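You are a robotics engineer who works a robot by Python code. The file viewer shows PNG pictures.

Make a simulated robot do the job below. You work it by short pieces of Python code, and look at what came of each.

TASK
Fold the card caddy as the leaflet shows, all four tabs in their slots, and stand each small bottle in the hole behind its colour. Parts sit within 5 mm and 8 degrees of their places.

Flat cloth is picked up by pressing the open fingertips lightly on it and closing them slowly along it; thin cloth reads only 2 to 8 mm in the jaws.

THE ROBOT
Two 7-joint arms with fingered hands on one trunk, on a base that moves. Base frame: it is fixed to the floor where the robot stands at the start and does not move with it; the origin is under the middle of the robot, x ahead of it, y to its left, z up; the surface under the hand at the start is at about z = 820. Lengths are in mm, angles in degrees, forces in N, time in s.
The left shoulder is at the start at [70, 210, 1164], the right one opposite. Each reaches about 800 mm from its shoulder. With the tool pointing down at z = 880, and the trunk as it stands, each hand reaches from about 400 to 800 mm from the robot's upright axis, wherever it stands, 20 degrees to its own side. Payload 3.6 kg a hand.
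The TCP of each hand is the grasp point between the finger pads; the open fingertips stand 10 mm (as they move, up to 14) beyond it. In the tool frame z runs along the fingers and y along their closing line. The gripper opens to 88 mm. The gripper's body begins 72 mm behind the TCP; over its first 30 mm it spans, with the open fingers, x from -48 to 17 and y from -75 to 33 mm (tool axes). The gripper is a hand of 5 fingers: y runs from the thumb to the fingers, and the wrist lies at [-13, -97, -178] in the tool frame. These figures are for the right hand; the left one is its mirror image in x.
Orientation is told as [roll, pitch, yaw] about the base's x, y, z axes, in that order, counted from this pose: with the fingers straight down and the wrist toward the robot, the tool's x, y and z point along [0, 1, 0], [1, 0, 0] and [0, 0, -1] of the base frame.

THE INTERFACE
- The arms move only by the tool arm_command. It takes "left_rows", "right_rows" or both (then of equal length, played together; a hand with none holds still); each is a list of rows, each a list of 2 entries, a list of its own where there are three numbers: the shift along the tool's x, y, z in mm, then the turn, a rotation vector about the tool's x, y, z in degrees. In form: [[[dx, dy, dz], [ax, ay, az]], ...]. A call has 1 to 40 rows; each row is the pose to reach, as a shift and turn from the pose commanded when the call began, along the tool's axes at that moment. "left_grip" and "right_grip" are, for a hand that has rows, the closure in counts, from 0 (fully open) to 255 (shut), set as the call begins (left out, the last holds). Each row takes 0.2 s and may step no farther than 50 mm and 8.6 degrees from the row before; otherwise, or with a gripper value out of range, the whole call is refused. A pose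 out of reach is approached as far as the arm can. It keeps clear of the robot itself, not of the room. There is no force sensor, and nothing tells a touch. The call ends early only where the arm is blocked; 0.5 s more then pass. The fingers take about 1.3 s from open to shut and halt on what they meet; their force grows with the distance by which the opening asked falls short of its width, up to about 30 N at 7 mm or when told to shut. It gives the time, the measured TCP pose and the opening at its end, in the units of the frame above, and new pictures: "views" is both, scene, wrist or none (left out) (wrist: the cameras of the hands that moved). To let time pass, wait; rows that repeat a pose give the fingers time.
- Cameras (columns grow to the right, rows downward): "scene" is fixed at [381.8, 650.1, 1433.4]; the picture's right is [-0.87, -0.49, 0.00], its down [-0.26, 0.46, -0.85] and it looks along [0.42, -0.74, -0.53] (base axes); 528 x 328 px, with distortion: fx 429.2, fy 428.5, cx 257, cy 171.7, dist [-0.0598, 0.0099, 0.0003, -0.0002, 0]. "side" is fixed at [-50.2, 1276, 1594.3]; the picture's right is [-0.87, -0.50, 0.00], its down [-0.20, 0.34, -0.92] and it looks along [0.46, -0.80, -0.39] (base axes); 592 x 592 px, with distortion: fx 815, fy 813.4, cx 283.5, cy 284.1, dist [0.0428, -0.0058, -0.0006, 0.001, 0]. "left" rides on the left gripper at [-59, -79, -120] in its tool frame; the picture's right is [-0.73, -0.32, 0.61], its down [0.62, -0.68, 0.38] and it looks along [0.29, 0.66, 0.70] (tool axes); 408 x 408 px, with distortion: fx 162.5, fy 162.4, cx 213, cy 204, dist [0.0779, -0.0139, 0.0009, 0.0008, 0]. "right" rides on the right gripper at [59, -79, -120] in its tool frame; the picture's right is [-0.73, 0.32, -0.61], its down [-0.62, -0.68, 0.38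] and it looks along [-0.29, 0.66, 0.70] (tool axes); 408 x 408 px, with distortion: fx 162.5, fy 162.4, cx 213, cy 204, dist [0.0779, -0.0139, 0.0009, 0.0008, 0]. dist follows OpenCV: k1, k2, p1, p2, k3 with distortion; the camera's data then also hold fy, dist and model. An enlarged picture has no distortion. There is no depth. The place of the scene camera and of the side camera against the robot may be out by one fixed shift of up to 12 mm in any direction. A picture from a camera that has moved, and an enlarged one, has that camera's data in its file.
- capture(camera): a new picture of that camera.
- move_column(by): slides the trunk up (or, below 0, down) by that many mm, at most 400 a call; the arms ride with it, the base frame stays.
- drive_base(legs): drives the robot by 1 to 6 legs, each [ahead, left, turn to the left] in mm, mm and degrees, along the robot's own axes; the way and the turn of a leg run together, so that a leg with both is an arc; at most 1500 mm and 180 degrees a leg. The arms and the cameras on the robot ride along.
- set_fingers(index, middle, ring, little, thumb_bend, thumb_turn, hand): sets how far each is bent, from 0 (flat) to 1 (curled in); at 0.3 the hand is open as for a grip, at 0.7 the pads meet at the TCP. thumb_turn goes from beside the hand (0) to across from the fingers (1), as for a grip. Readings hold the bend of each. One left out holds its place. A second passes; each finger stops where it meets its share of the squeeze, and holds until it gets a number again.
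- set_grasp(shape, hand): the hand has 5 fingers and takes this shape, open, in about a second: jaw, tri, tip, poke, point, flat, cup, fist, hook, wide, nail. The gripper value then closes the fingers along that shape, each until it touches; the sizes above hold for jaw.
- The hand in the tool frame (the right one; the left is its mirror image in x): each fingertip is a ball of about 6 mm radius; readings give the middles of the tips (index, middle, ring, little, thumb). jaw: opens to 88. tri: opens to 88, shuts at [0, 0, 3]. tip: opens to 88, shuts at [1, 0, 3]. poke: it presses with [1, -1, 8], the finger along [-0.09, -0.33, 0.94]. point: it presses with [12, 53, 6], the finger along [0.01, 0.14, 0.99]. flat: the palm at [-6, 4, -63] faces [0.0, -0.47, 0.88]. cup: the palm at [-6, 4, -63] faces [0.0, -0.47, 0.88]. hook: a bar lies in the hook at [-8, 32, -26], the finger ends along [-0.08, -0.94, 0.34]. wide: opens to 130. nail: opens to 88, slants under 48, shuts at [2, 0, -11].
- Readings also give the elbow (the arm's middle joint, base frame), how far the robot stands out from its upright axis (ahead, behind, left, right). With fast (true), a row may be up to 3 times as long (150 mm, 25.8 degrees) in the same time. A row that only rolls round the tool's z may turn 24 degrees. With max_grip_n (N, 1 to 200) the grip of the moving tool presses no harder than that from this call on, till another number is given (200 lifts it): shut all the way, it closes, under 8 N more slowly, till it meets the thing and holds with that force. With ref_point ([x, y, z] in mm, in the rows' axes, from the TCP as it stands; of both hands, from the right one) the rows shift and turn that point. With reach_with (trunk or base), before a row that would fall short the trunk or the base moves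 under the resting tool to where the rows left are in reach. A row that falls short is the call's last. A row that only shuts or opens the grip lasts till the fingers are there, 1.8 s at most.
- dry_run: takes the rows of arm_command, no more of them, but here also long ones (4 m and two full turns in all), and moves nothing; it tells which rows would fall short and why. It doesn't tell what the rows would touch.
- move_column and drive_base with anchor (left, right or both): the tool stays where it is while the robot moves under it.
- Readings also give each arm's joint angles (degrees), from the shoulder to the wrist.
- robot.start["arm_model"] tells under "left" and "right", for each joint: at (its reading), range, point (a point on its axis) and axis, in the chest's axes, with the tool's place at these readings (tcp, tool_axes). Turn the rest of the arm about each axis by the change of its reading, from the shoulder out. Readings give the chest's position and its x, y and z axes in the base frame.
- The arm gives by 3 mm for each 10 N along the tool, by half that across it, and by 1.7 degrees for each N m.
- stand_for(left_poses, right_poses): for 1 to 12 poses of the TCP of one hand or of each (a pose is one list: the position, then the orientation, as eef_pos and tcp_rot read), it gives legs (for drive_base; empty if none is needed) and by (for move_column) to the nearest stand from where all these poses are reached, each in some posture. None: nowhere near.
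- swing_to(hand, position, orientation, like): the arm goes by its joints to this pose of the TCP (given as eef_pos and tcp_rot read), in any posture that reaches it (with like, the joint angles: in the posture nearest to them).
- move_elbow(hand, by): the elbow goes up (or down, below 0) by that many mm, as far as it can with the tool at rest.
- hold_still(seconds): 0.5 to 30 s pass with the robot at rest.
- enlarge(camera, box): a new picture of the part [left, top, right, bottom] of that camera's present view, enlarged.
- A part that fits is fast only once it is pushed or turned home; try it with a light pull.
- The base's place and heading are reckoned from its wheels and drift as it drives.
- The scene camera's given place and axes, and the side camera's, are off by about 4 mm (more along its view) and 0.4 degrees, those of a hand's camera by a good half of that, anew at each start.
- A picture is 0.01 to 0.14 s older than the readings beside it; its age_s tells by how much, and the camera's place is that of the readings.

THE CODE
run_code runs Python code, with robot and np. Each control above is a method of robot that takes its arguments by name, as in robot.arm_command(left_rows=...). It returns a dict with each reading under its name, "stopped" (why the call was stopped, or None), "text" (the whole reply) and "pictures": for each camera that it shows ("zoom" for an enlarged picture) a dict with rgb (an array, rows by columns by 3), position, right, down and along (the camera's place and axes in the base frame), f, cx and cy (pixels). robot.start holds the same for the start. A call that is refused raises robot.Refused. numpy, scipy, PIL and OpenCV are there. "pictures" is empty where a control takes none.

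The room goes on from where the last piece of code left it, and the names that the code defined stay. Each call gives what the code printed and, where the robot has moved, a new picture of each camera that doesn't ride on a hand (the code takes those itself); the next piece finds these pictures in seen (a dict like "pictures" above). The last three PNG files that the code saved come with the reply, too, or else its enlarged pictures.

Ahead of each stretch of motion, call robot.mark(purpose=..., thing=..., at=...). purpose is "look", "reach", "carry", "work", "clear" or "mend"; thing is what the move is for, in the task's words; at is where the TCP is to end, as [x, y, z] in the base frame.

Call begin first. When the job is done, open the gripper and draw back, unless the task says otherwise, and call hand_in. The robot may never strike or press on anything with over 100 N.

Request:
begin()

```text
The code runs in /workdir/runs/start0.
time: 0.0
left_eef_pos: [524.1, 207.8, 1107.1]
left_tcp_rot: [0.0, 0.1, 0.0]
left_opening: 87.9
left_shape: jaw
left_bend: [0.3, 0.3, 0.3, 0.3, 0.3, 0.97]
left_fingertips: [[-4.2, 48.9, 2.5], [9.5, 50.3, 3.8], [22.9, 50.5, -0.8], [36.2, 48.1, -15.9], [0.3, -49.5, 0.3]]
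left_joint angles: [107.6, 56.7, -88.5, 114.0, 74.1, -80.9, 58.4]
left_elbow: [254.3, 451.3, 1223.7]
right_eef_pos: [522.0, -201.5, 1099.6]
right_tcp_rot: [0.1, 0.0, -0.1]
right_opening: 87.5
right_shape: jaw
right_bend: [0.3, 0.3, 0.3, 0.3, 0.3, 0.97]
right_fingertips: [[4.9, 49.1, 1.4], [-8.7, 49.7, 3.1], [-23.0, 49.4, 0.6], [-35.9, 47.4, -15.6], [-0.6, -50.2, 1.5]]
right_joint angles: [107.2, 56.3, -88.8, 115.3, 73.3, -80.9, 60.3]
right_elbow: [256.5, -448.7, 1221.7]
trunk travel left (down, up): [-700.0, 240.0]
robot x, y, heading: [-1.0, -0.3, 0.1]
stands out: [589.0, 267.0, 516.0, 514.0]
chest position: [3.5, -0.1, 1164.8]
chest axes: [[1.0, 0.0, -0.0027], [0.0, 1.0, 0.0], [0.0027, 0.0, 1.0]]
at 0 s; pictures: scene, side
```

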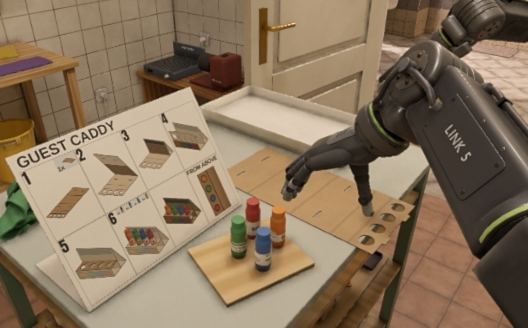

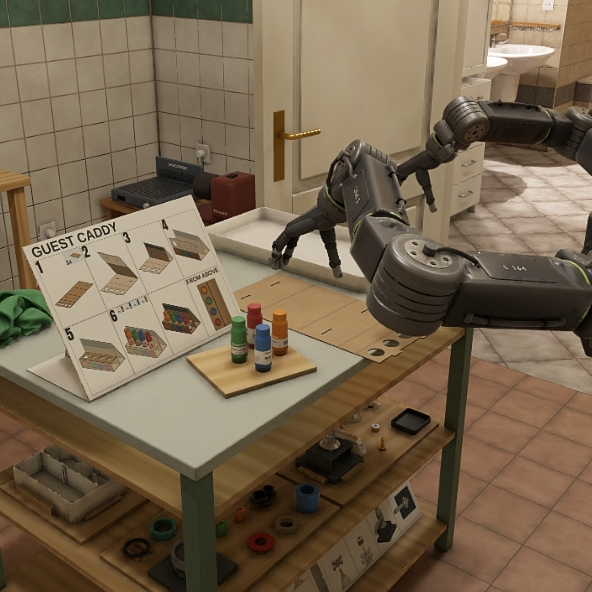

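```python
from PIL import Image
import os
print(os.getcwd())
print(robot.start.keys())
def save(p,name,scale=1):
    im=Image.fromarray(np.asarray(p['rgb']).astype(np.uint8))
    if scale!=1: im=im.resize((int(im.width*scale),int(im.height*scale)),Image.LANCZOS)
    im.save(name)
r=robot.enlarge(camera='scene',box=[0,80,250,320])
print(r['text'])
p=r['pictures']['zoom']; print({k:v for k,v in p.items() if k!='rgb'}, p['rgb'].shape)
save(p,'a.png')
r=robot.enlarge(camera='side',box=[15,185,255,410]); save(r['pictures']['zoom'],'b.png')
r=robot.enlarge(camera='scene',box=[210,130,430,280]); save(r['pictures']['zoom'],'c.png')
```

```text
/workdir/runs/start0
dict_keys(['stopped', 'text', 'time', 'left_eef_pos', 'left_tcp_rot', 'left_opening', 'left_shape', 'left_bend', 'left_fingertips', 'left_joint angles', 'left_elbow', 'right_eef_pos', 'right_tcp_rot', 'right_opening', 'right_shape', 'right_bend', 'right_fingertips', 'right_joint angles', 'right_elbow', 'trunk travel left (down, up)', 'robot x, y, heading', 'stands out', 'chest position', 'chest axes', 'pictures', 'arm_model'])
1.33 times; it has an f, cx and cy of its own
{'position': array([ 381.8,  650.1, 1433.4]), 'right': array([-0.8703, -0.4926,  0.    ]), 'down': array([-0.2586,  0.4569, -0.8511]), 'along': array([ 0.4192, -0.7407, -0.525 ]), 'f': 571.1, 'cx': 380.9, 'cy': 125.1, 'age_s': 0.037} (328, 528, 3)
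at 0 s; pictures: a.png, b.png, c.png
```

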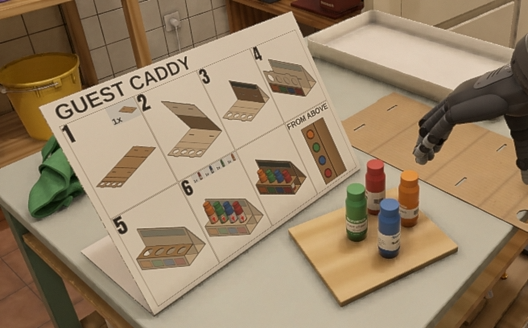

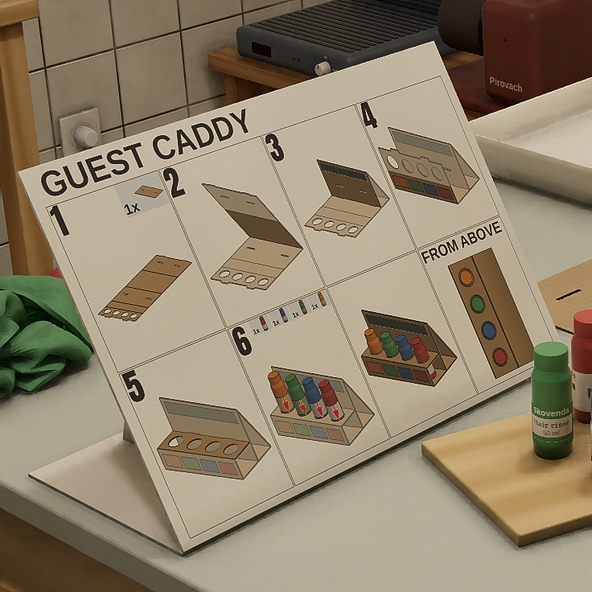

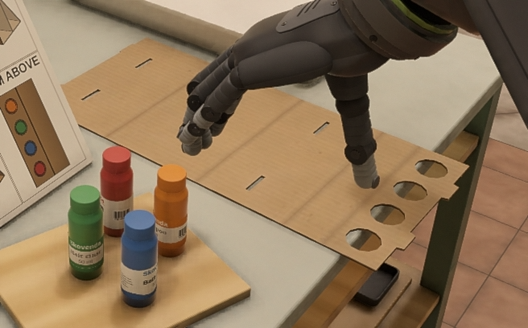

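```python
def zoom(cam,box,name,scale=1):
    r=robot.enlarge(camera=cam,box=box); p=r['pictures']['zoom']; save(p,name,scale); return p
z1=zoom('side',[45,240,145,340],'a.png',1.6)
z2=zoom('side',[125,205,225,305],'b.png',1.6)
z3=zoom('side',[60,305,160,405],'c.png',1.6)
```

```text
at 0 s; pictures: a.png, b.png, c.png
```

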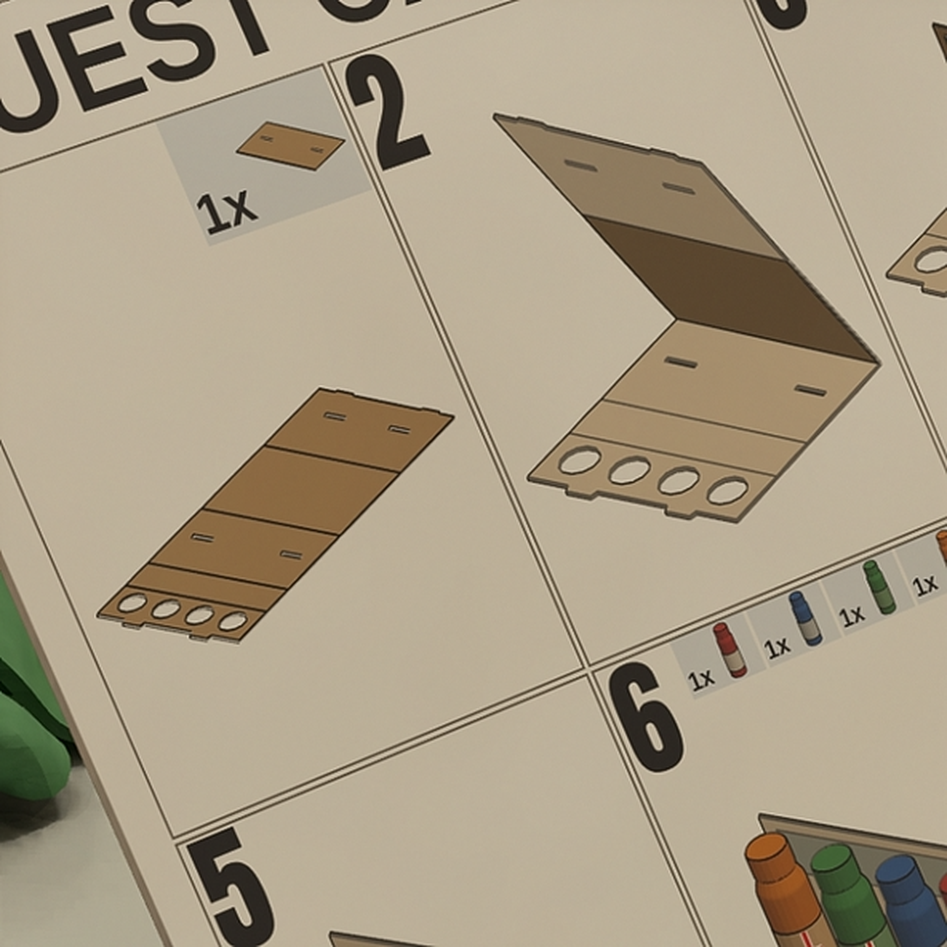

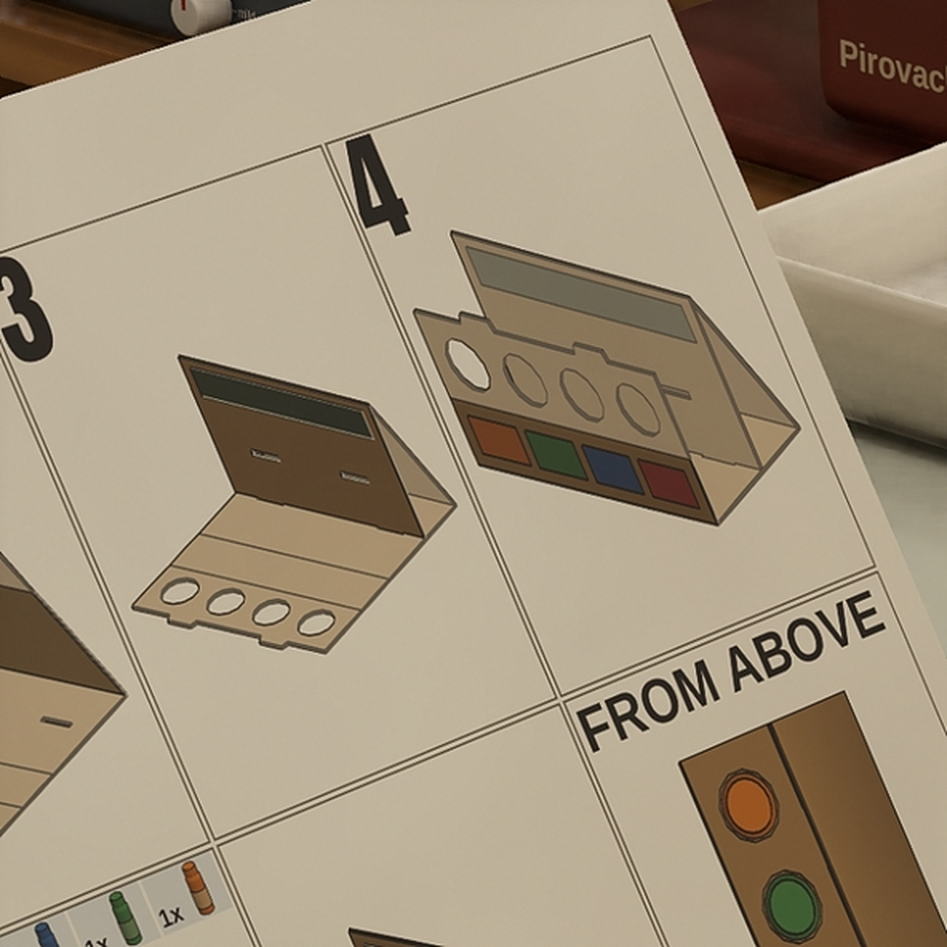

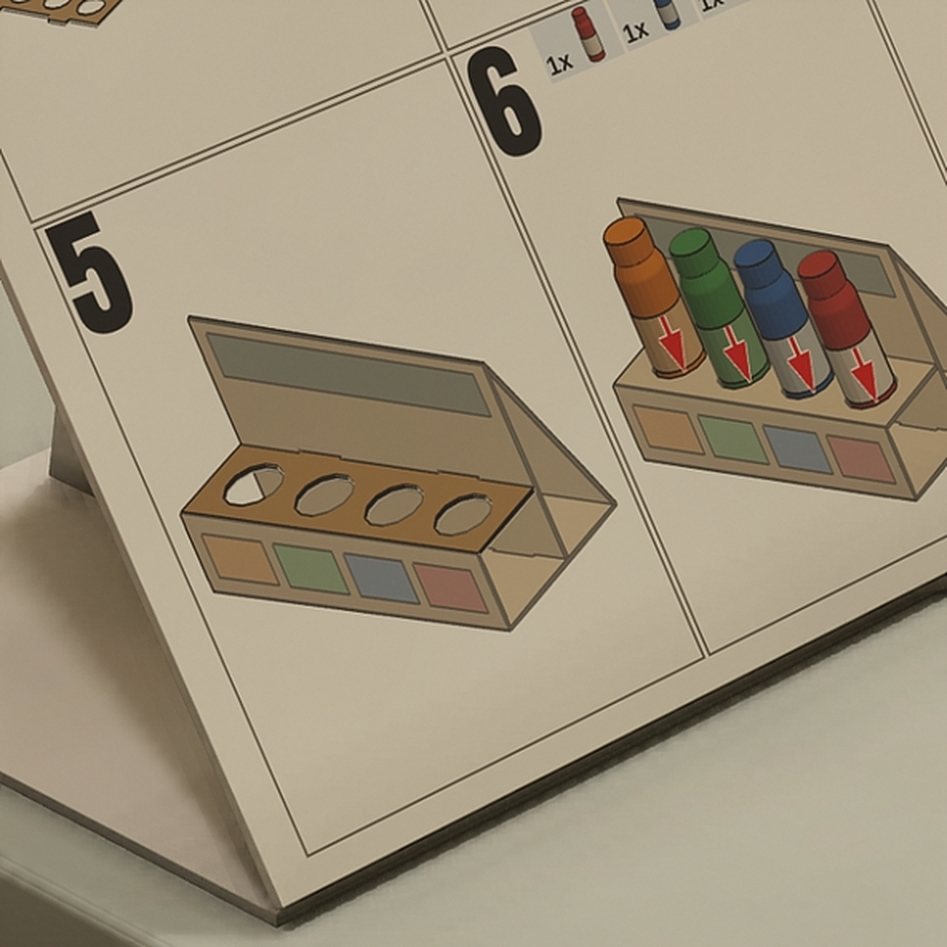

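```python
z1=zoom('side',[145,265,245,365],'a.png',1.6)
cl=robot.capture(camera='left')['pictures']['left']; cr=robot.capture(camera='right')['pictures']['right']
save(cl,'b.png',2); save(cr,'c.png',2)
for p in (cl,cr): print({k:v for k,v in p.items() if k!='rgb'})
print(robot.start['arm_model'])
```

```text
{'position': array([ 446.9,  149.5, 1226.4]), 'right': array([-0.3243, -0.7263, -0.606 ]), 'down': array([-0.6814,  0.6238, -0.383 ]), 'along': array([ 0.6562,  0.2887, -0.6972]), 'f': 162.5, 'cx': 213.0, 'cy': 204.0, 'fy': 162.4, 'dist': array([ 0.0779, -0.0139,  0.0009,  0.0008,  0.    ]), 'model': 'radial', 'age_s': 0.046}
{'position': array([ 441.8, -143. , 1221. ]), 'right': array([ 0.322 , -0.7259,  0.6077]), 'down': array([-0.6821, -0.623 , -0.3828]), 'along': array([ 0.6566, -0.2913, -0.6957]), 'f': 162.5, 'cx': 213.0, 'cy': 204.0, 'fy': 162.4, 'dist': array([ 0.0779, -0.0139,  0.0009,  0.0008,  0.    ]), 'model': 'radial', 'age_s': 0.05}
{'left': {'at': [107.63, 56.71, -88.48, 113.97, 74.12, -80.94, 58.39], 'range': [[-66.0, 170.0], [-23.0, 147.0], [-147.0, 147.0], [2.0, 144.0], [-164.0, 164.0], [-81.0, 81.0], [-172.0, 172.0]], 'point': [[66.8, 142.3, 0.3], [66.8, 210.3, 0.3], [114.9, 287.2, 15.8], [250.1, 450.7, 59.9], [320.6, 388.1, 85.2], [421.0, 221.5, 122.5], [454.3, 221.6, 78.7]], 'axis': [[0.0, -1.0, 0.0], [-0.3054, 0.0, 0.9522], [-0.5227, -0.8359, -0.1677], [0.3264, -0.0145, -0.9451], [-0.5073, 0.841, -0.1881], [-0.6778, -0.5242, -0.5156], [-0.6054, 0.0, 0.7959]], 'slides': [False, False, False, False, False, False, False], 'tcp': [518.7, 209.0, -54.9], 'tool_axes': [[-0.0001, 1.0, 0.0], [1.0, 0.0001, 0.0045], [0.0045, 0.0, -1.0]]}, 'right': {'at': [107.15, 56.25, -88.84, 115.28, 73.25, -80.94, 60.31], 'range': [[-66.0, 170.0], [-23.0, 147.0], [-147.0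, 147.0], [2.0, 144.0], [-164.0, 164.0], [-81.0, 81.0], [-172.0, 172.0]], 'point': [[66.8, -142.4, 0.3], [66.8, -210.3, 0.3], [115.6, -286.8, 15.5], [252.4, -449.2, 58.8], [321.4, -384.3, 82.4], [417.6, -214.5, 116.1], [450.9, -214.6, 72.4]], 'axis': [[0.0, -1.0, 0.0], [0.2975, 0.0, -0.9547], [0.5304, -0.8315, 0.1653], [-0.3136, -0.0113, 0.9495], [0.4857, 0.8573, 0.1706], [0.691, -0.496, 0.5258], [0.6052, -0.0008, -0.7961]], 'slides': [False, False, False, False, False, False, False], 'tcp': [515.3, -202.1, -61.3], 'tool_axes': [[0.0012, 1.0, -0.0002], [1.0, -0.0012, 0.0042], [0.0042, -0.0002, -1.0]]}}
at 0 s; pictures: a.png, b.png, c.png
```

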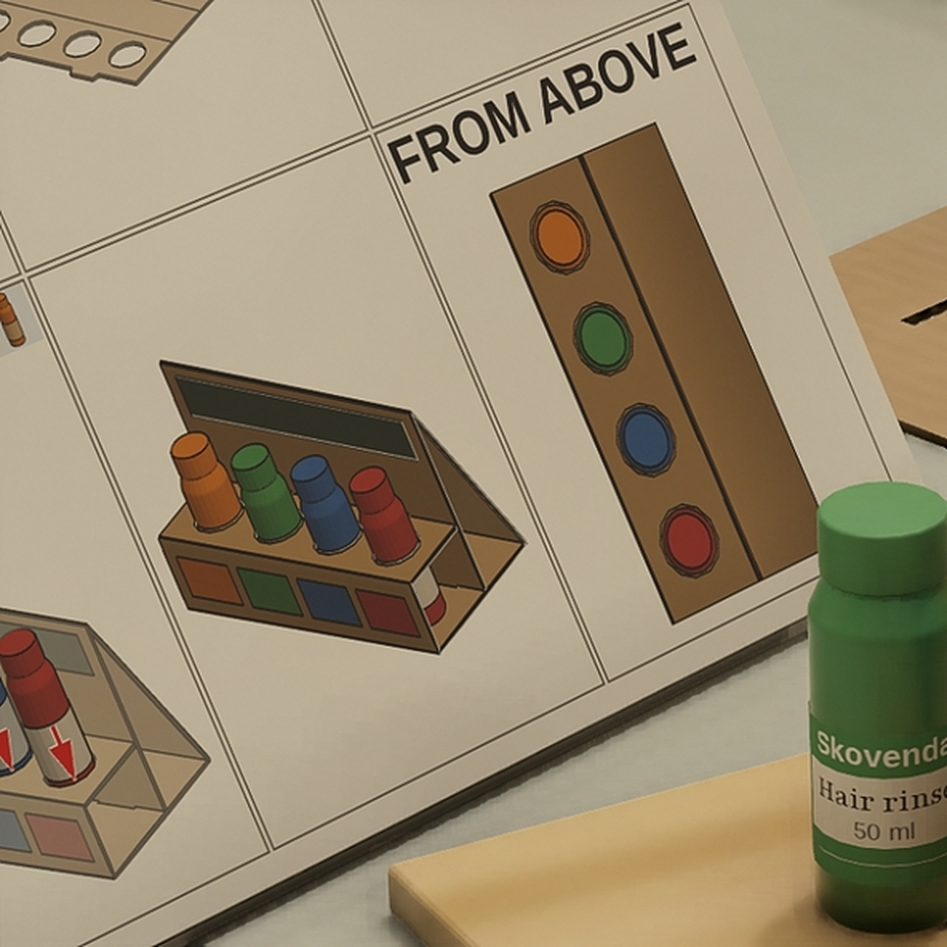

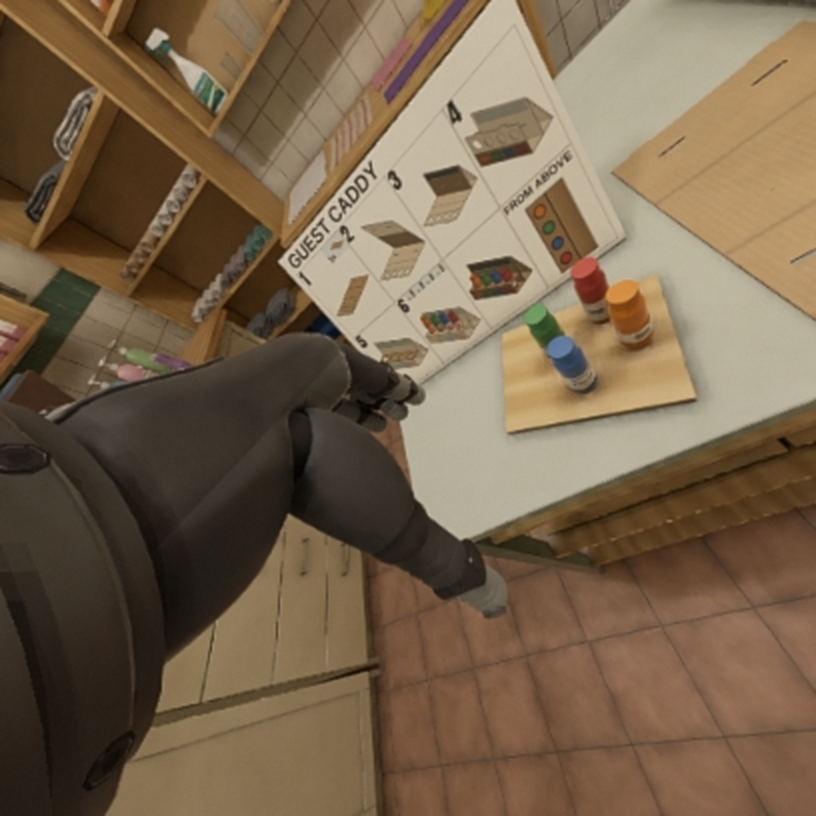

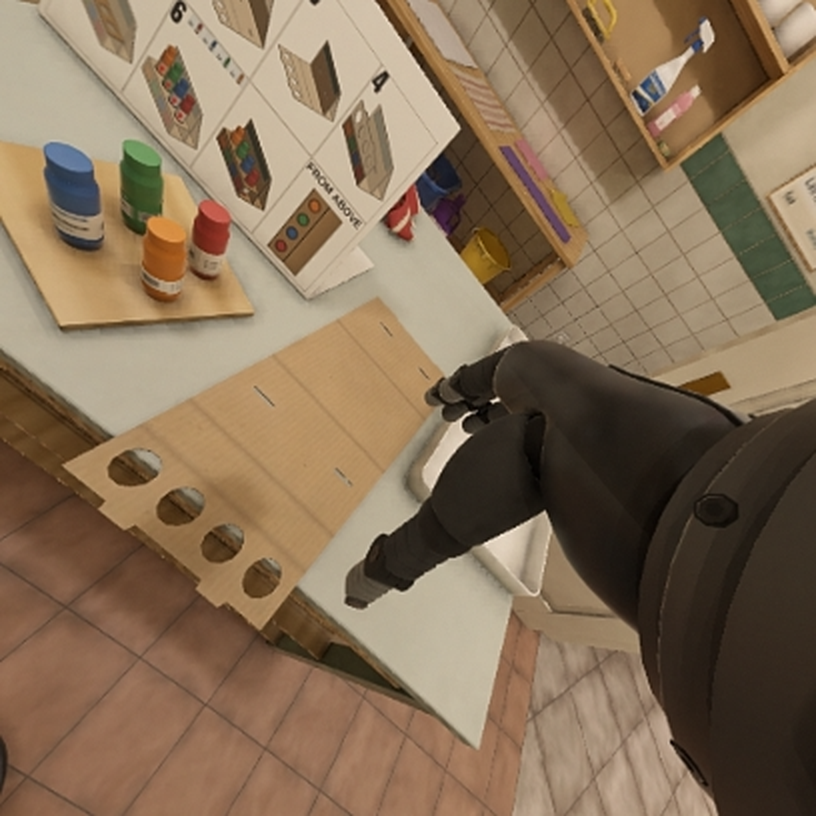

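```python
import cv2
from scipy.spatial.transform import Rotation as Rot
from PIL import ImageDraw
def Kd(p):
    K=np.array([[p['f'],0,p['cx']],[0,p.get('fy',p['f']),p['cy']],[0,0,1.]])
    d=np.array(p['dist'],float) if p.get('dist') is not None else np.zeros(5)
    return K,d
def Rc(p):
    M=np.array([p['right'],p['down'],p['along']],float)
    U,_,Vt=np.linalg.svd(M); return U@Vt
def ray(p,uv):
    K,d=Kd(p)
    x=cv2.undistortPointsIter(np.array([[uv]],float),K,d,None,None,(3,100,1e-9))[0,0]
    v=Rc(p).T@np.array([x[0],x[1],1.]); return np.array(p['position'],float),v/np.linalg.norm(v)
def proj(p,X):
    K,d=Kd(p); X=np.atleast_2d(np.array(X,float))
    Y=(X-np.array(p['position']))@Rc(p).T
    return cv2.projectPoints(Y,np.zeros(3),np.zeros(3),K,d)[0][:,0]
def onz(p,uv,z):
    o,v=ray(p,uv); return o+v*(z-o[2])/v[2]
def tri(*obs):
    A=np.zeros((3,3));b=np.zeros(3);rs=[]
    for p,uv in obs:
        o,v=ray(p,uv); M=np.eye(3)-np.outer(v,v); A+=M;b+=M@o; rs.append((M,o))
    X=np.linalg.solve(A,b); return X,[round(float(np.linalg.norm(M@(X-o))),1) for M,o in rs]
np.set_printoptions(precision=1,suppress=True,linewidth=160)
def gridsave(p,name,scale=2,step=50,pts=None,lines=None):
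    im=Image.fromarray(np.asarray(p['rgb']).astype(np.uint8)); im=im.resize((int(im.width*scale),int(im.height*scale)),Image.LANCZOS)
    d=ImageDraw.Draw(im)
    f=lambda u:(u+0.5)*scale-0.5
    if pts is not None:
        for u,v in proj(p,pts): d.ellipse([f(u)-2,f(v)-2,f(u)+2,f(v)+2],outline=(255,0,255))
    if lines is not None:
        for L in lines:
            L=np.array(L,float); P=np.concatenate([np.linspace(L[i],L[i+1],8) for i in range(len(L)-1)])
            d.line([(f(u),f(v)) for u,v in proj(p,P)],fill=(0,255,255),width=1)
    im.save(name)
def U(u,v,s=2): return ((u+0.5)/s-0.5,(v+0.5)/s-0.5)
zs=zoom('scene',[220,135,420,260],'a.png',2)
zr=zoom('right',[20,130,240,350],'b.png',2.4)
zd=zoom('side',[225,255,425,375],'c.png',1.7)
print(zs['rgb'].shape,zr['rgb'].shape,zd['rgb'].shape)
```

```text
(328, 528, 3) (408, 408, 3) (592, 592, 3)
at 0 s; pictures: a.png, b.png, c.png
```

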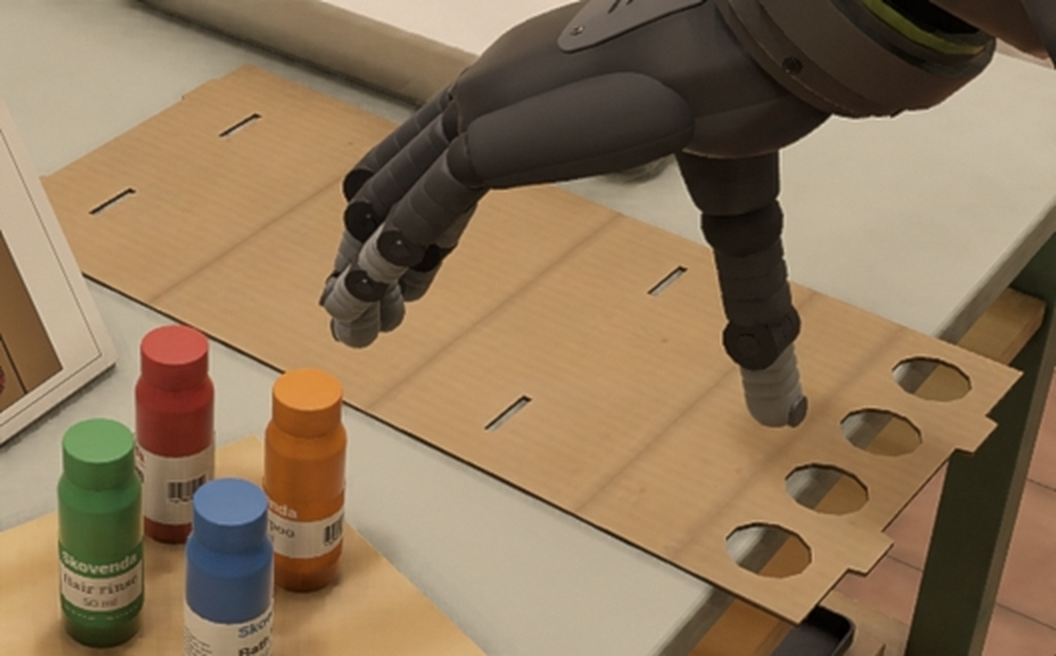

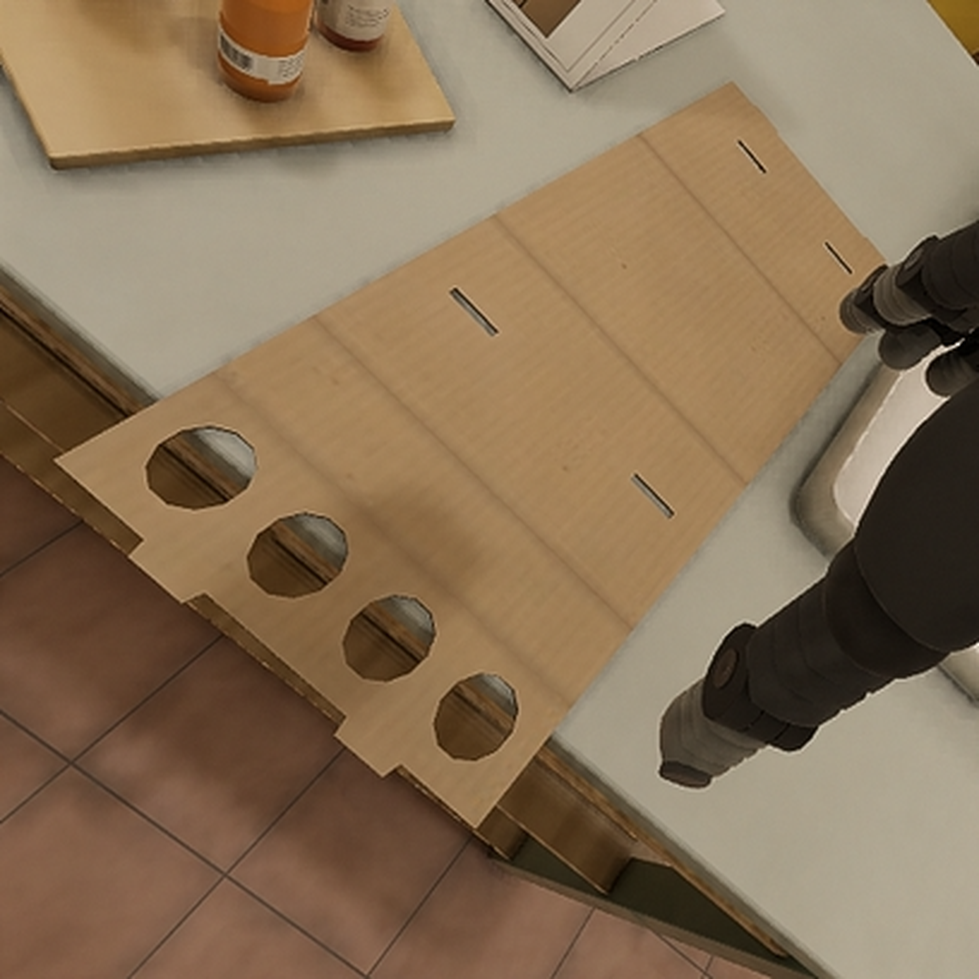

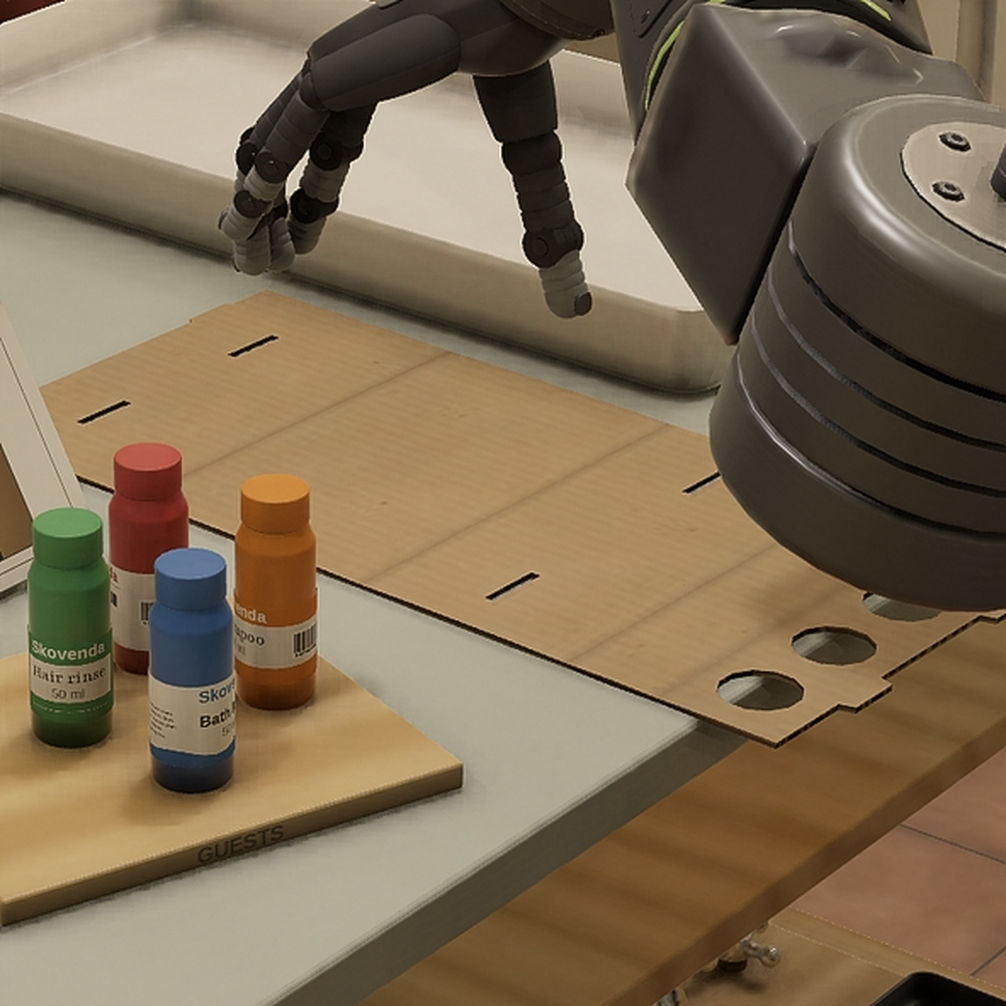

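```python
zl=zoom('left',[240,0,408,210],'a.png',2.4)
S=lambda u,v:(zs,U(u,v,2)); R_=lambda u,v:(zr,U(u,v,2.4)); D=lambda u,v:(zd,U(u,v,1.7))
F={'nearL':[S(797,622),R_(55,460),D(777,744)],
'nearR':[S(1022,372),R_(477,827)],
'farR':[S(248,65),D(268,291)],
'slotBL':[S(508,413),R_(474,311),D(512,586)],
'slotBR':[S(667,281),R_(653,496)],
'slotFL':[S(112,201),R_(752,156),D(104,412)],
'slotFR':[S(240,125),R_(838,257),D(253,346)],
'h1':[S(768,549),R_(201,467),D(760,689)],
'h2':[S(827,488),R_(298,555),D(833,645)],
'h3':[S(881,432),R_(389,637)],
'h4':[S(932,378),R_(476,716)],
}
for k,o in F.items(): print(k,*tri(*o), '| sr', tri(*o[:2])[0])
```

```text
nearL [498.7 -39.9 825.6] [2.7, 2.4, 4.4] | sr [500.3 -39.3 828.8]
nearR [ 459.3 -250.8  830.3] [0.1, 0.1] | sr [ 459.3 -250.8  830.3]
farR [ 930.7 -385.9  801. ] [2.1, 2.1] | sr [ 930.7 -385.9  801. ]
slotBL [ 650.  -108.6  826.9] [2.6, 1.8, 4.1] | sr [ 651.2 -107.8  829.2]
slotBR [ 624.6 -243.4  829.1] [0.9, 0.9] | sr [ 624.6 -243.4  829.1]
slotFL [ 895.  -173.7  827.5] [3.5, 1.0, 4.4] | sr [ 897.1 -173.4  828.5]
slotFR [ 874.8 -274.   827.7] [3.7, 0.9, 4.4] | sr [ 876.8 -273.7  828.8]
h1 [521.6 -75.8 826.9] [2.6, 1.8, 3.8] | sr [522.9 -75.1 829.6]
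h2 [ 511.8 -126.6  826.5] [2.7, 1.9, 3.8] | sr [ 512.9 -125.5  829.8]
h3 [ 503.3 -175.2  830. ] [0.2, 0.2] | sr [ 503.3 -175.2  830. ]
h4 [ 493.4 -225.1  830.8] [0.3, 0.3] | sr [ 493.4 -225.1  830.8]
at 0 s; pictures: a.png
```

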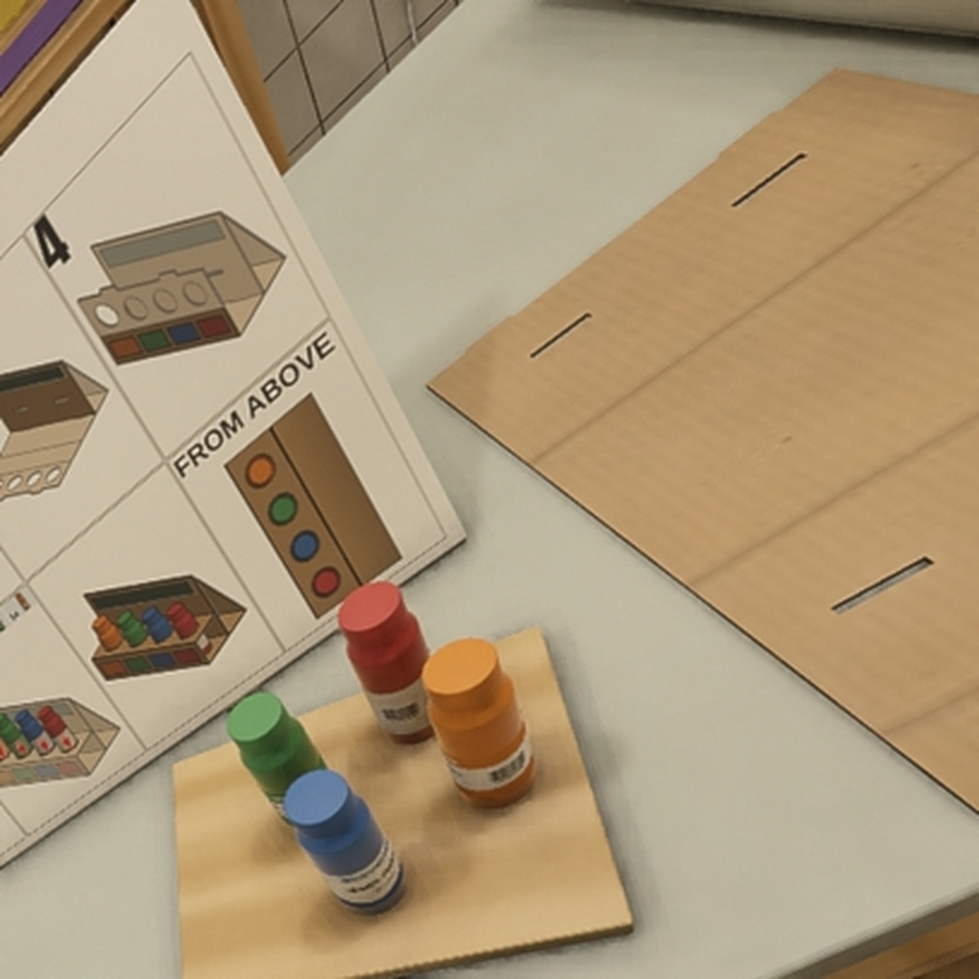

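```python
from scipy.optimize import least_squares
L_=lambda u,v:(zl,U(u,v,2.4))
F['farR'].append(L_(836,68)); F['slotBL'].append(L_(882,585)); F['slotFL'].append(L_(561,335)); F['slotFR'].append(L_(769,180))
F['farL']=[R_(732,82),L_(426,386)]
F['c3L']=[R_(497,213),L_(692,588),S(370,411),D(365,583)]
F['c4L']=[R_(639,135),L_(534,463),S(150,304)]
flat=list(F.keys())
F['red']=[S(174,343),D(148,458),L_(371,605)]
F['orange']=[S(307,388),D(275,489),L_(461,666)]
F['green']=[S(98,440),D(68,523),L_(255,716)]
F['blue']=[S(230,500),D(190,564),L_(318,798)]
F['boardA']=[R_(51,158),L_(633,926),D(463,763)]
F['boardB']=[R_(454,120),L_(541,628),S(258,437)]
F['leafc']=[R_(572,91),L_(466,539),S(116,365)]
zr2=zoom('right',[0,40,150,190],'a.png',2.4)
for k in ['farL','c3L','c4L','red','orange','green','blue','boardA','boardB','leafc']: print(k,*tri(*F[k]))
```

```text
farL [ 936.6 -126.1  835.3] [0.2, 0.2]
c3L [705.3 -82.  827.1] [4.5, 3.3, 1.7, 4.4]
c4L [ 832.2 -106.5  828.5] [2.2, 4.5, 3.1]
red [741.7  29.6 919.1] [2.3, 3.1, 1.0]
orange [682.3  30.7 919.5] [2.2, 2.4, 0.8]
green [734.6  98.3 920.7] [2.0, 2.9, 1.1]
blue [675.  105.3 920.6] [2.4, 2.2, 0.8]
boardA [588.1  48.3 833.9] [3.3, 2.1, 2.5]
boardB [734.5 -31.4 837. ] [1.7, 3.5, 2.3]
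leafc [822.4 -57.3 827.6] [1.8, 3.7, 2.3]
at 0 s; pictures: a.png
```

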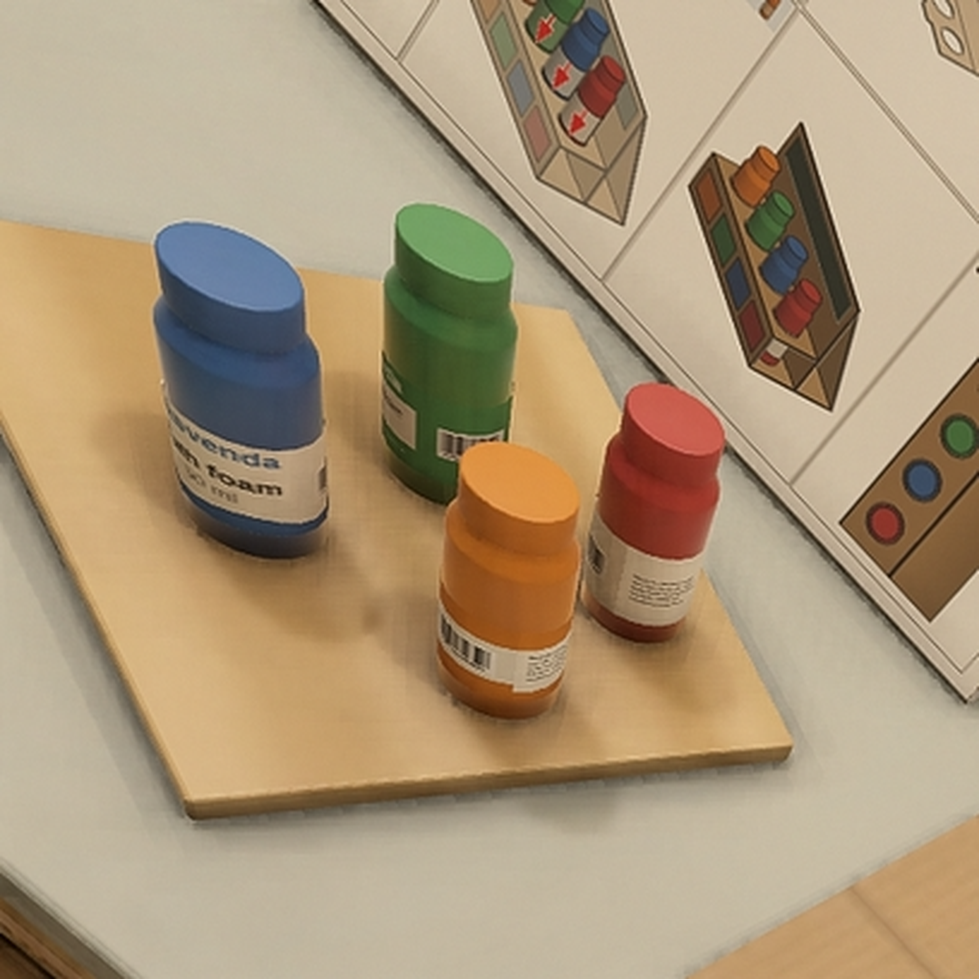

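```python
R2=lambda u,v:(zr2,U(u,v,2.4))
F['blue'].append(R2(229,267)); F['green'].append(R2(454,243)); F['red'].append(R2(674,420)); F['orange'].append(R2(520,483))
F['boardA'].append(R2(186,803)); F['boardB'].append(R2(793,746))
camof={id(zs):0,id(zd):1,id(zl):2,id(zr):3,id(zr2):3}
keys=list(F.keys())
def adj(p,c):
    q=dict(p); M=Rc(p); Rr=Rot.from_rotvec(np.radians(c[3:])).as_matrix()
    M2=M@Rr.T; q['right'],q['down'],q['along']=M2; q['position']=np.array(p['position'])+c[:3]; return q
def res(x):
    C=x[:24].reshape(4,6); sh=x[24:27]; z0=x[27]; P=x[28:].reshape(-1,3); r=[]
    for k,X in zip(keys,P):
        for p,uv in F[k]:
            i=camof[id(p)]; c=C[i].copy()
            if i<2: c[:3]+=sh
            r+=list((proj(adj(p,c),X)[0]-uv)/0.7)
        if k in flat: r.append((X[2]-z0)/0.7)
    r+=list((C[:2,:3]/3).ravel())+list((C[:2,3:]/0.3).ravel())+list((C[2:,:3]/1.6).ravel())+list((C[2:,3:]/0.2).ravel())+list(sh/6)
    return np.array(r)
x0=np.concatenate([np.zeros(27),[828],np.array([tri(*F[k])[0] for k in keys]).ravel()])
sol=least_squares(res,x0,loss='soft_l1'); x=sol.x
np.set_printoptions(precision=2)
print(x[:24].reshape(4,6),x[24:28],np.sqrt(np.mean(sol.fun**2)))
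PT=dict(zip(keys,x[28:].reshape(-1,3)))
for k in keys: print(k,PT[k])
CC=x[:24].reshape(4,6).copy(); CC[:2,:3]+=x[24:27]; ZC=x[27]
```

```text
[[ 0.18  1.53 -1.95 -0.09 -0.05 -0.2 ]
 [-0.2  -1.68  1.49  0.01 -0.17  0.06]
 [ 1.57  0.77 -1.3   0.28  0.01  0.2 ]
 [-1.56 -0.73  1.5  -0.04  0.1  -0.07]] [ -0.05  -0.41  -1.23 827.28] 0.5026099804749077
nearL [498.33 -39.58 826.58]
nearR [ 457.05 -253.05  827.18]
farR [ 905.05 -340.29  827.34]
slotBL [ 649.87 -109.26  827.36]
slotBR [ 623.03 -245.19  827.17]
slotFL [ 895.62 -175.52  827.46]
slotFR [ 875.75 -276.75  827.42]
h1 [521.23 -75.61 827.53]
h2 [ 511.33 -126.35  827.34]
h3 [ 501.41 -176.6   827.26]
h4 [ 491.49 -227.35  827.43]
farL [ 946.41 -126.23  827.07]
c3L [704.47 -80.15 827.56]
c4L [ 832.07 -105.68  827.07]
red [736.73  36.88 924.92]
orange [678.65  37.33 924.94]
green [731.2  103.07 925.2 ]
blue [672.5  109.93 925.18]
boardA [588.84  49.51 835.09]
boardB [734.77 -30.78 834.93]
leafc [821.99 -56.34 826.04]
at 0 s; pictures: none, as the robot has not moved
```

```python
CI={'scene':0,'side':1,'left':2,'right':3}
def fix(p,cam): return adj(p,CC[CI[cam]])
O=(PT['slotBL']+PT['slotBR'])/2; O[2]=ZC
uu=(PT['slotFL']+PT['slotFR'])/2-(PT['h1']+PT['h4'])/2; uu[2]=0; uu/=np.linalg.norm(uu); vv=np.array([-uu[1],uu[0],0]); 
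print(O,uu,np.degrees(np.arctan2(uu[1],uu[0])))
def tocard(X): d=np.array(X)-O; return np.array([d@uu,d@vv,d[2]])
for k in keys: print(k,tocard(PT[k]))
zrf=fix(zr,'right'); zsf=fix(zs,'scene'); zlf=fix(zl,'left')
for n,uv in dict(c1L=(215,372),c1R=(569,707),c2L=(315,317),c2R=(632,628),c3R=(745,485),c4R=(840,364),t1a=(143,540),t1b=(130,555),t1c=(184,603),t1d=(204,593),t2a=(346,716),t2b=(335,735),t2c=(383,777),t2d=(399,764),
   sBLa=(453,289),sBLb=(496,334),sBRa=(634,476),sBRb=(672,517),sFLa=(739,141),sFLb=(765,172),edgeL=(135,413),edgeL0=(0,266),edgeR=(800,950)).items():
    print(n,tocard(onz(zrf,U(*uv,2.4),ZC)))
def rectify(p,u0,u1,v0,v1,s,z,name):
    us=np.arange(u0,u1,1/s); vs=np.arange(v1,v0,-1/s)
    UU,VV=np.meshgrid(us,vs); P=O+UU[...,None]*uu+VV[...,None]*vv; P[...,2]=z
    q=proj(p,P.reshape(-1,3)).reshape(*UU.shape,2).astype(np.float32)
    im=cv2.remap(np.asarray(p['rgb']).astype(np.uint8),q[...,0],q[...,1],cv2.INTER_CUBIC)
    im=Image.fromarray(im); d=ImageDraw.Draw(im)
    for u in np.arange(np.ceil(u0/10)*10,u1,10):
        d.line([((u-u0)*s,0),((u-u0)*s,12 if u%50==0 else 5)],fill=(255,0,0)); 
        if u%50==0: d.text(((u-u0)*s+2,12),str(int(u)),fill=(255,0,0))
    for v in np.arange(np.ceil(v0/10)*10,v1,10):
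        d.line([(0,(v1-v)*s),(12 if v%50==0 else 5,(v1-v)*s)],fill=(255,0,0)); 
        if v%50==0: d.text((14,(v1-v)*s),str(int(v)),fill=(255,0,0))
    im.save(name)
rectify(zrf,-200,340,-150,150,2.5,ZC,'a.png')
zl2=zoom('left',[290,0,408,118],'b.png',2.4)
rectify(fix(zl2,'left'),100,340,-150,150,3,ZC,'b.png')
rectify(fix(robot.start['pictures']['scene'],'scene'),-250,550,-500,600,1,ZC-2,'c.png')
```

```text
[ 636.45 -177.22  827.28] [ 0.98 -0.19  0.  ] -11.134216204323419
nearL [-162.1   108.38   -0.7 ]
nearR [-161.37 -109.04   -0.1 ]
farR [ 295.04 -108.13    0.05]
slotBL [ 0.04 69.28  0.08]
slotBR [ -0.04 -69.28  -0.11]
slotFL [253.96  51.72   0.18]
slotFR [254.02 -51.44   0.14]
h1 [-132.67   77.45    0.25]
h2 [-132.58   25.76    0.06]
h3 [-132.61  -25.46   -0.02]
h4 [-132.54  -77.17    0.15]
farL [294.28 109.89  -0.21]
c3L [ 48.   108.38   0.27]
c4L [178.13 107.98  -0.22]
red [ 57.05 229.44  97.64]
orange [ -0.02 218.66  97.66]
green [ 38.84 293.32  97.92]
blue [-20.08 288.71  97.9 ]
boardA [-90.49 213.27   7.81]
boardB [ 68.19 162.67   7.65]
leafc [158.71 154.44  -1.25]
c1L [-104.34  107.92    0.  ]
c1R [-105.27 -107.82    0.  ]
c2L [-59.27 107.55   0.  ]
c2R [ -59.47 -107.85    0.  ]
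c3R [  47.84 -107.41    0.  ]
c4R [ 176.7  -106.52    0.  ]
t1a [-162.52   66.05    0.  ]
t1b [-168.38   64.1     0.  ]
t1c [-168.64   37.82    0.  ]
t1d [-162.43   36.32    0.  ]
t2a [-162.14  -36.8     0.  ]
t2b [-168.87  -39.14    0.  ]
t2c [-168.96  -65.      0.  ]
t2d [-162.53  -66.22    0.  ]
sBLa [ 0.21 85.22  0.  ]
sBLb [-0.12 53.26  0.  ]
sBRa [ -0.26 -53.84   0.  ]
sBRb [ -1.1  -85.66   0.  ]
sFLa [253.15  67.17   0.  ]
sFLb [252.65  36.7   -0.  ]
edgeL [-134.27  109.2     0.  ]
edgeL0 [-128.37  183.38    0.  ]
edgeR [-113.87 -280.81    0.  ]
at 0 s; pictures: a.png, b.png, c.png
```

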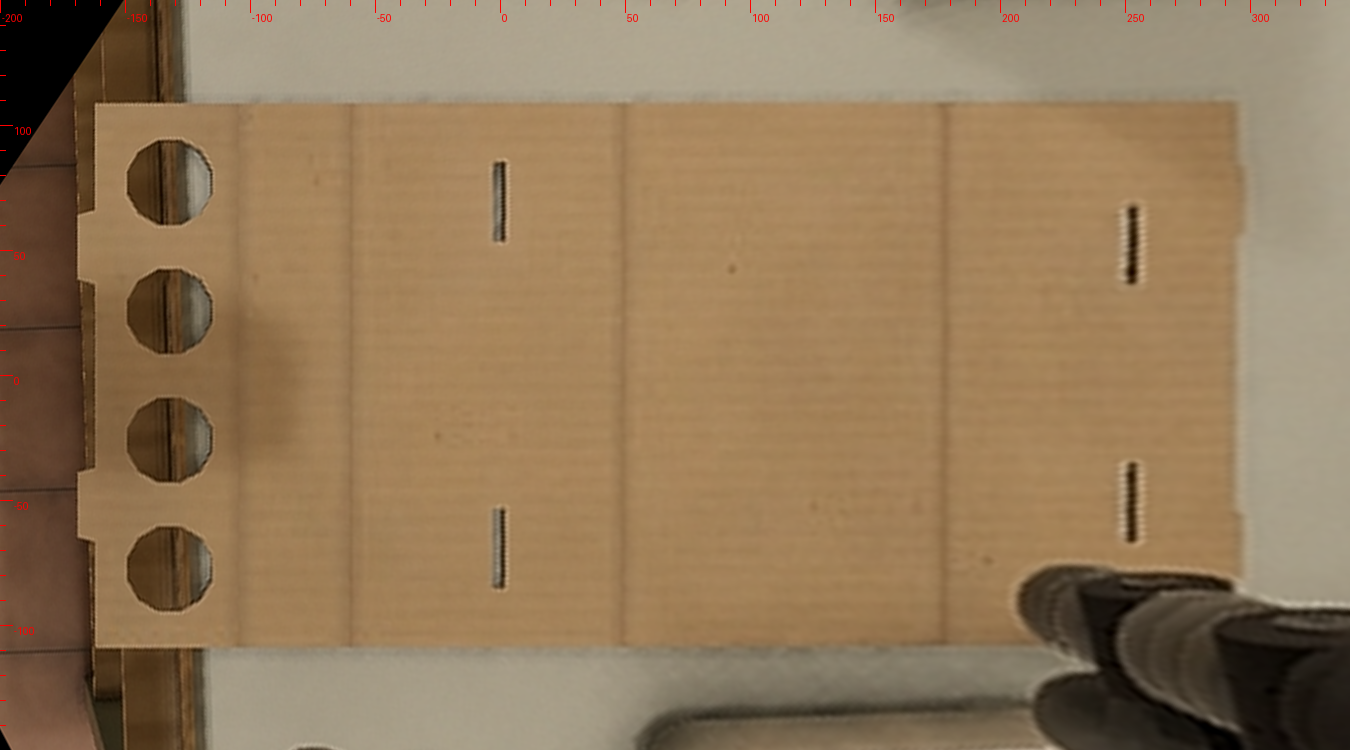

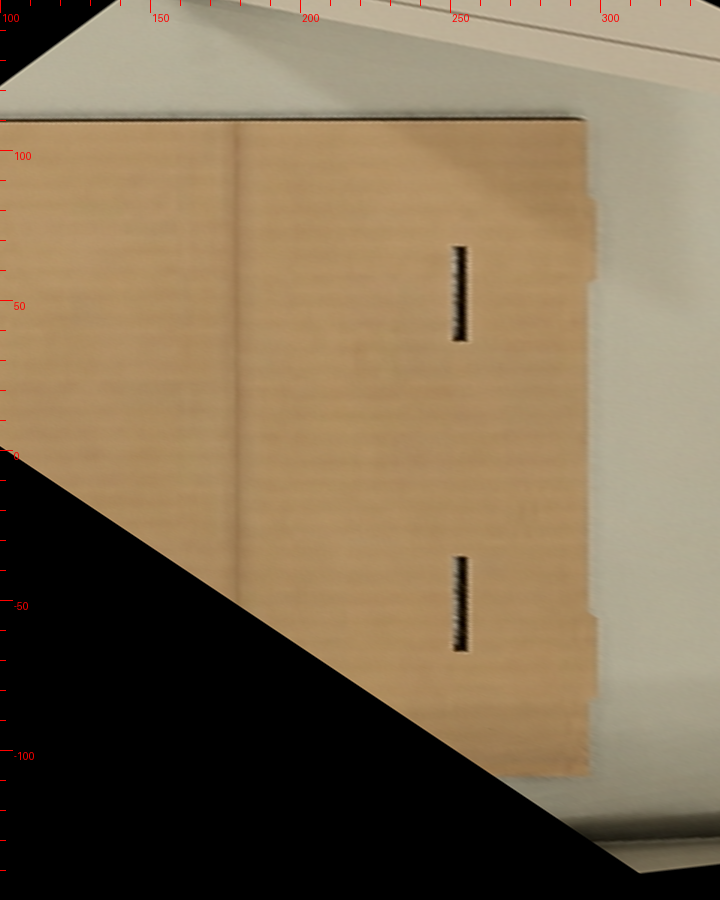

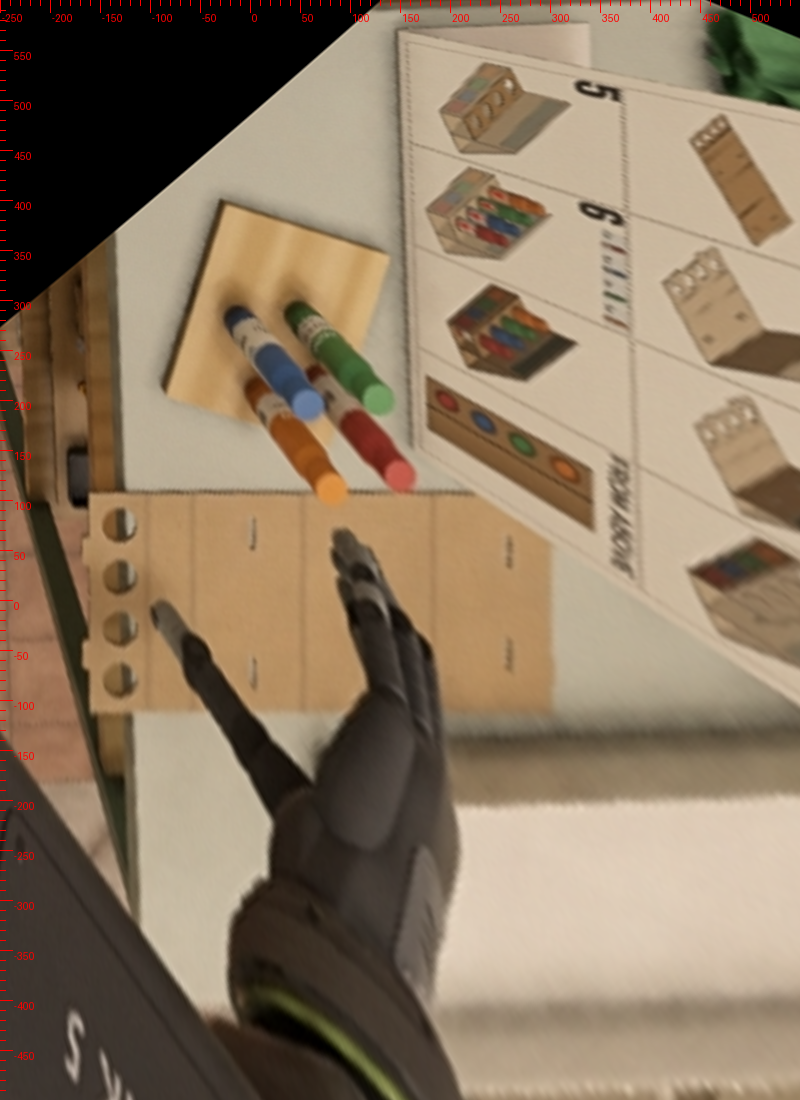

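```python
import time
R0=np.array([[0,1,0],[1,0,0],[0,0,-1.]]).T
def Rof(rpy): return Rot.from_euler('xyz',rpy,degrees=True).as_matrix()@R0
def rpyof(R): return Rot.from_matrix(R@R0.T).as_euler('xyz',degrees=True)
st=robot.start
def rect_tool(p,pos,R,x,name,y0=-190,y1=90,z0=-240,z1=30,s=3.5):
    ys=np.arange(y1,y0,-1/s); zs_=np.arange(z0,z1,1/s)
    YY,ZZ=np.meshgrid(ys,zs_); P=np.array(pos)+np.stack([np.full_like(YY,x),YY,ZZ],-1)@R.T
    q=proj(p,P.reshape(-1,3)).reshape(*YY.shape,2).astype(np.float32)
    im=Image.fromarray(cv2.remap(np.asarray(p['rgb']).astype(np.uint8),q[...,0],q[...,1],cv2.INTER_CUBIC)); d=ImageDraw.Draw(im)
    for y in range(-180,91,20):
        d.line([((y1-y)*s,0),((y1-y)*s,im.height)],fill=(255,0,0) if y==0 else (90,140,140)); d.text(((y1-y)*s+2,2),str(y),fill=(255,255,0))
    for z in range(-240,31,20):
        d.line([(0,(z-z0)*s),(im.width,(z-z0)*s)],fill=(255,0,0) if z==0 else (90,140,140)); d.text((2,(z-z0)*s),str(z),fill=(255,255,0))
    im.save(name)
h=zoom('side',[260,140,400,285],'a.png',1.6)
rect_tool(fix(h,'side'),st['left_eef_pos'],Rof(st['left_tcp_rot']),0,'a.png')
z=zoom('side',[340,325,420,375],'b.png',1.6)
zt=zoom('scene',[190,70,440,220],'c.png',2)
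```

```text
at 0 s; pictures: a.png, b.png, c.png
```

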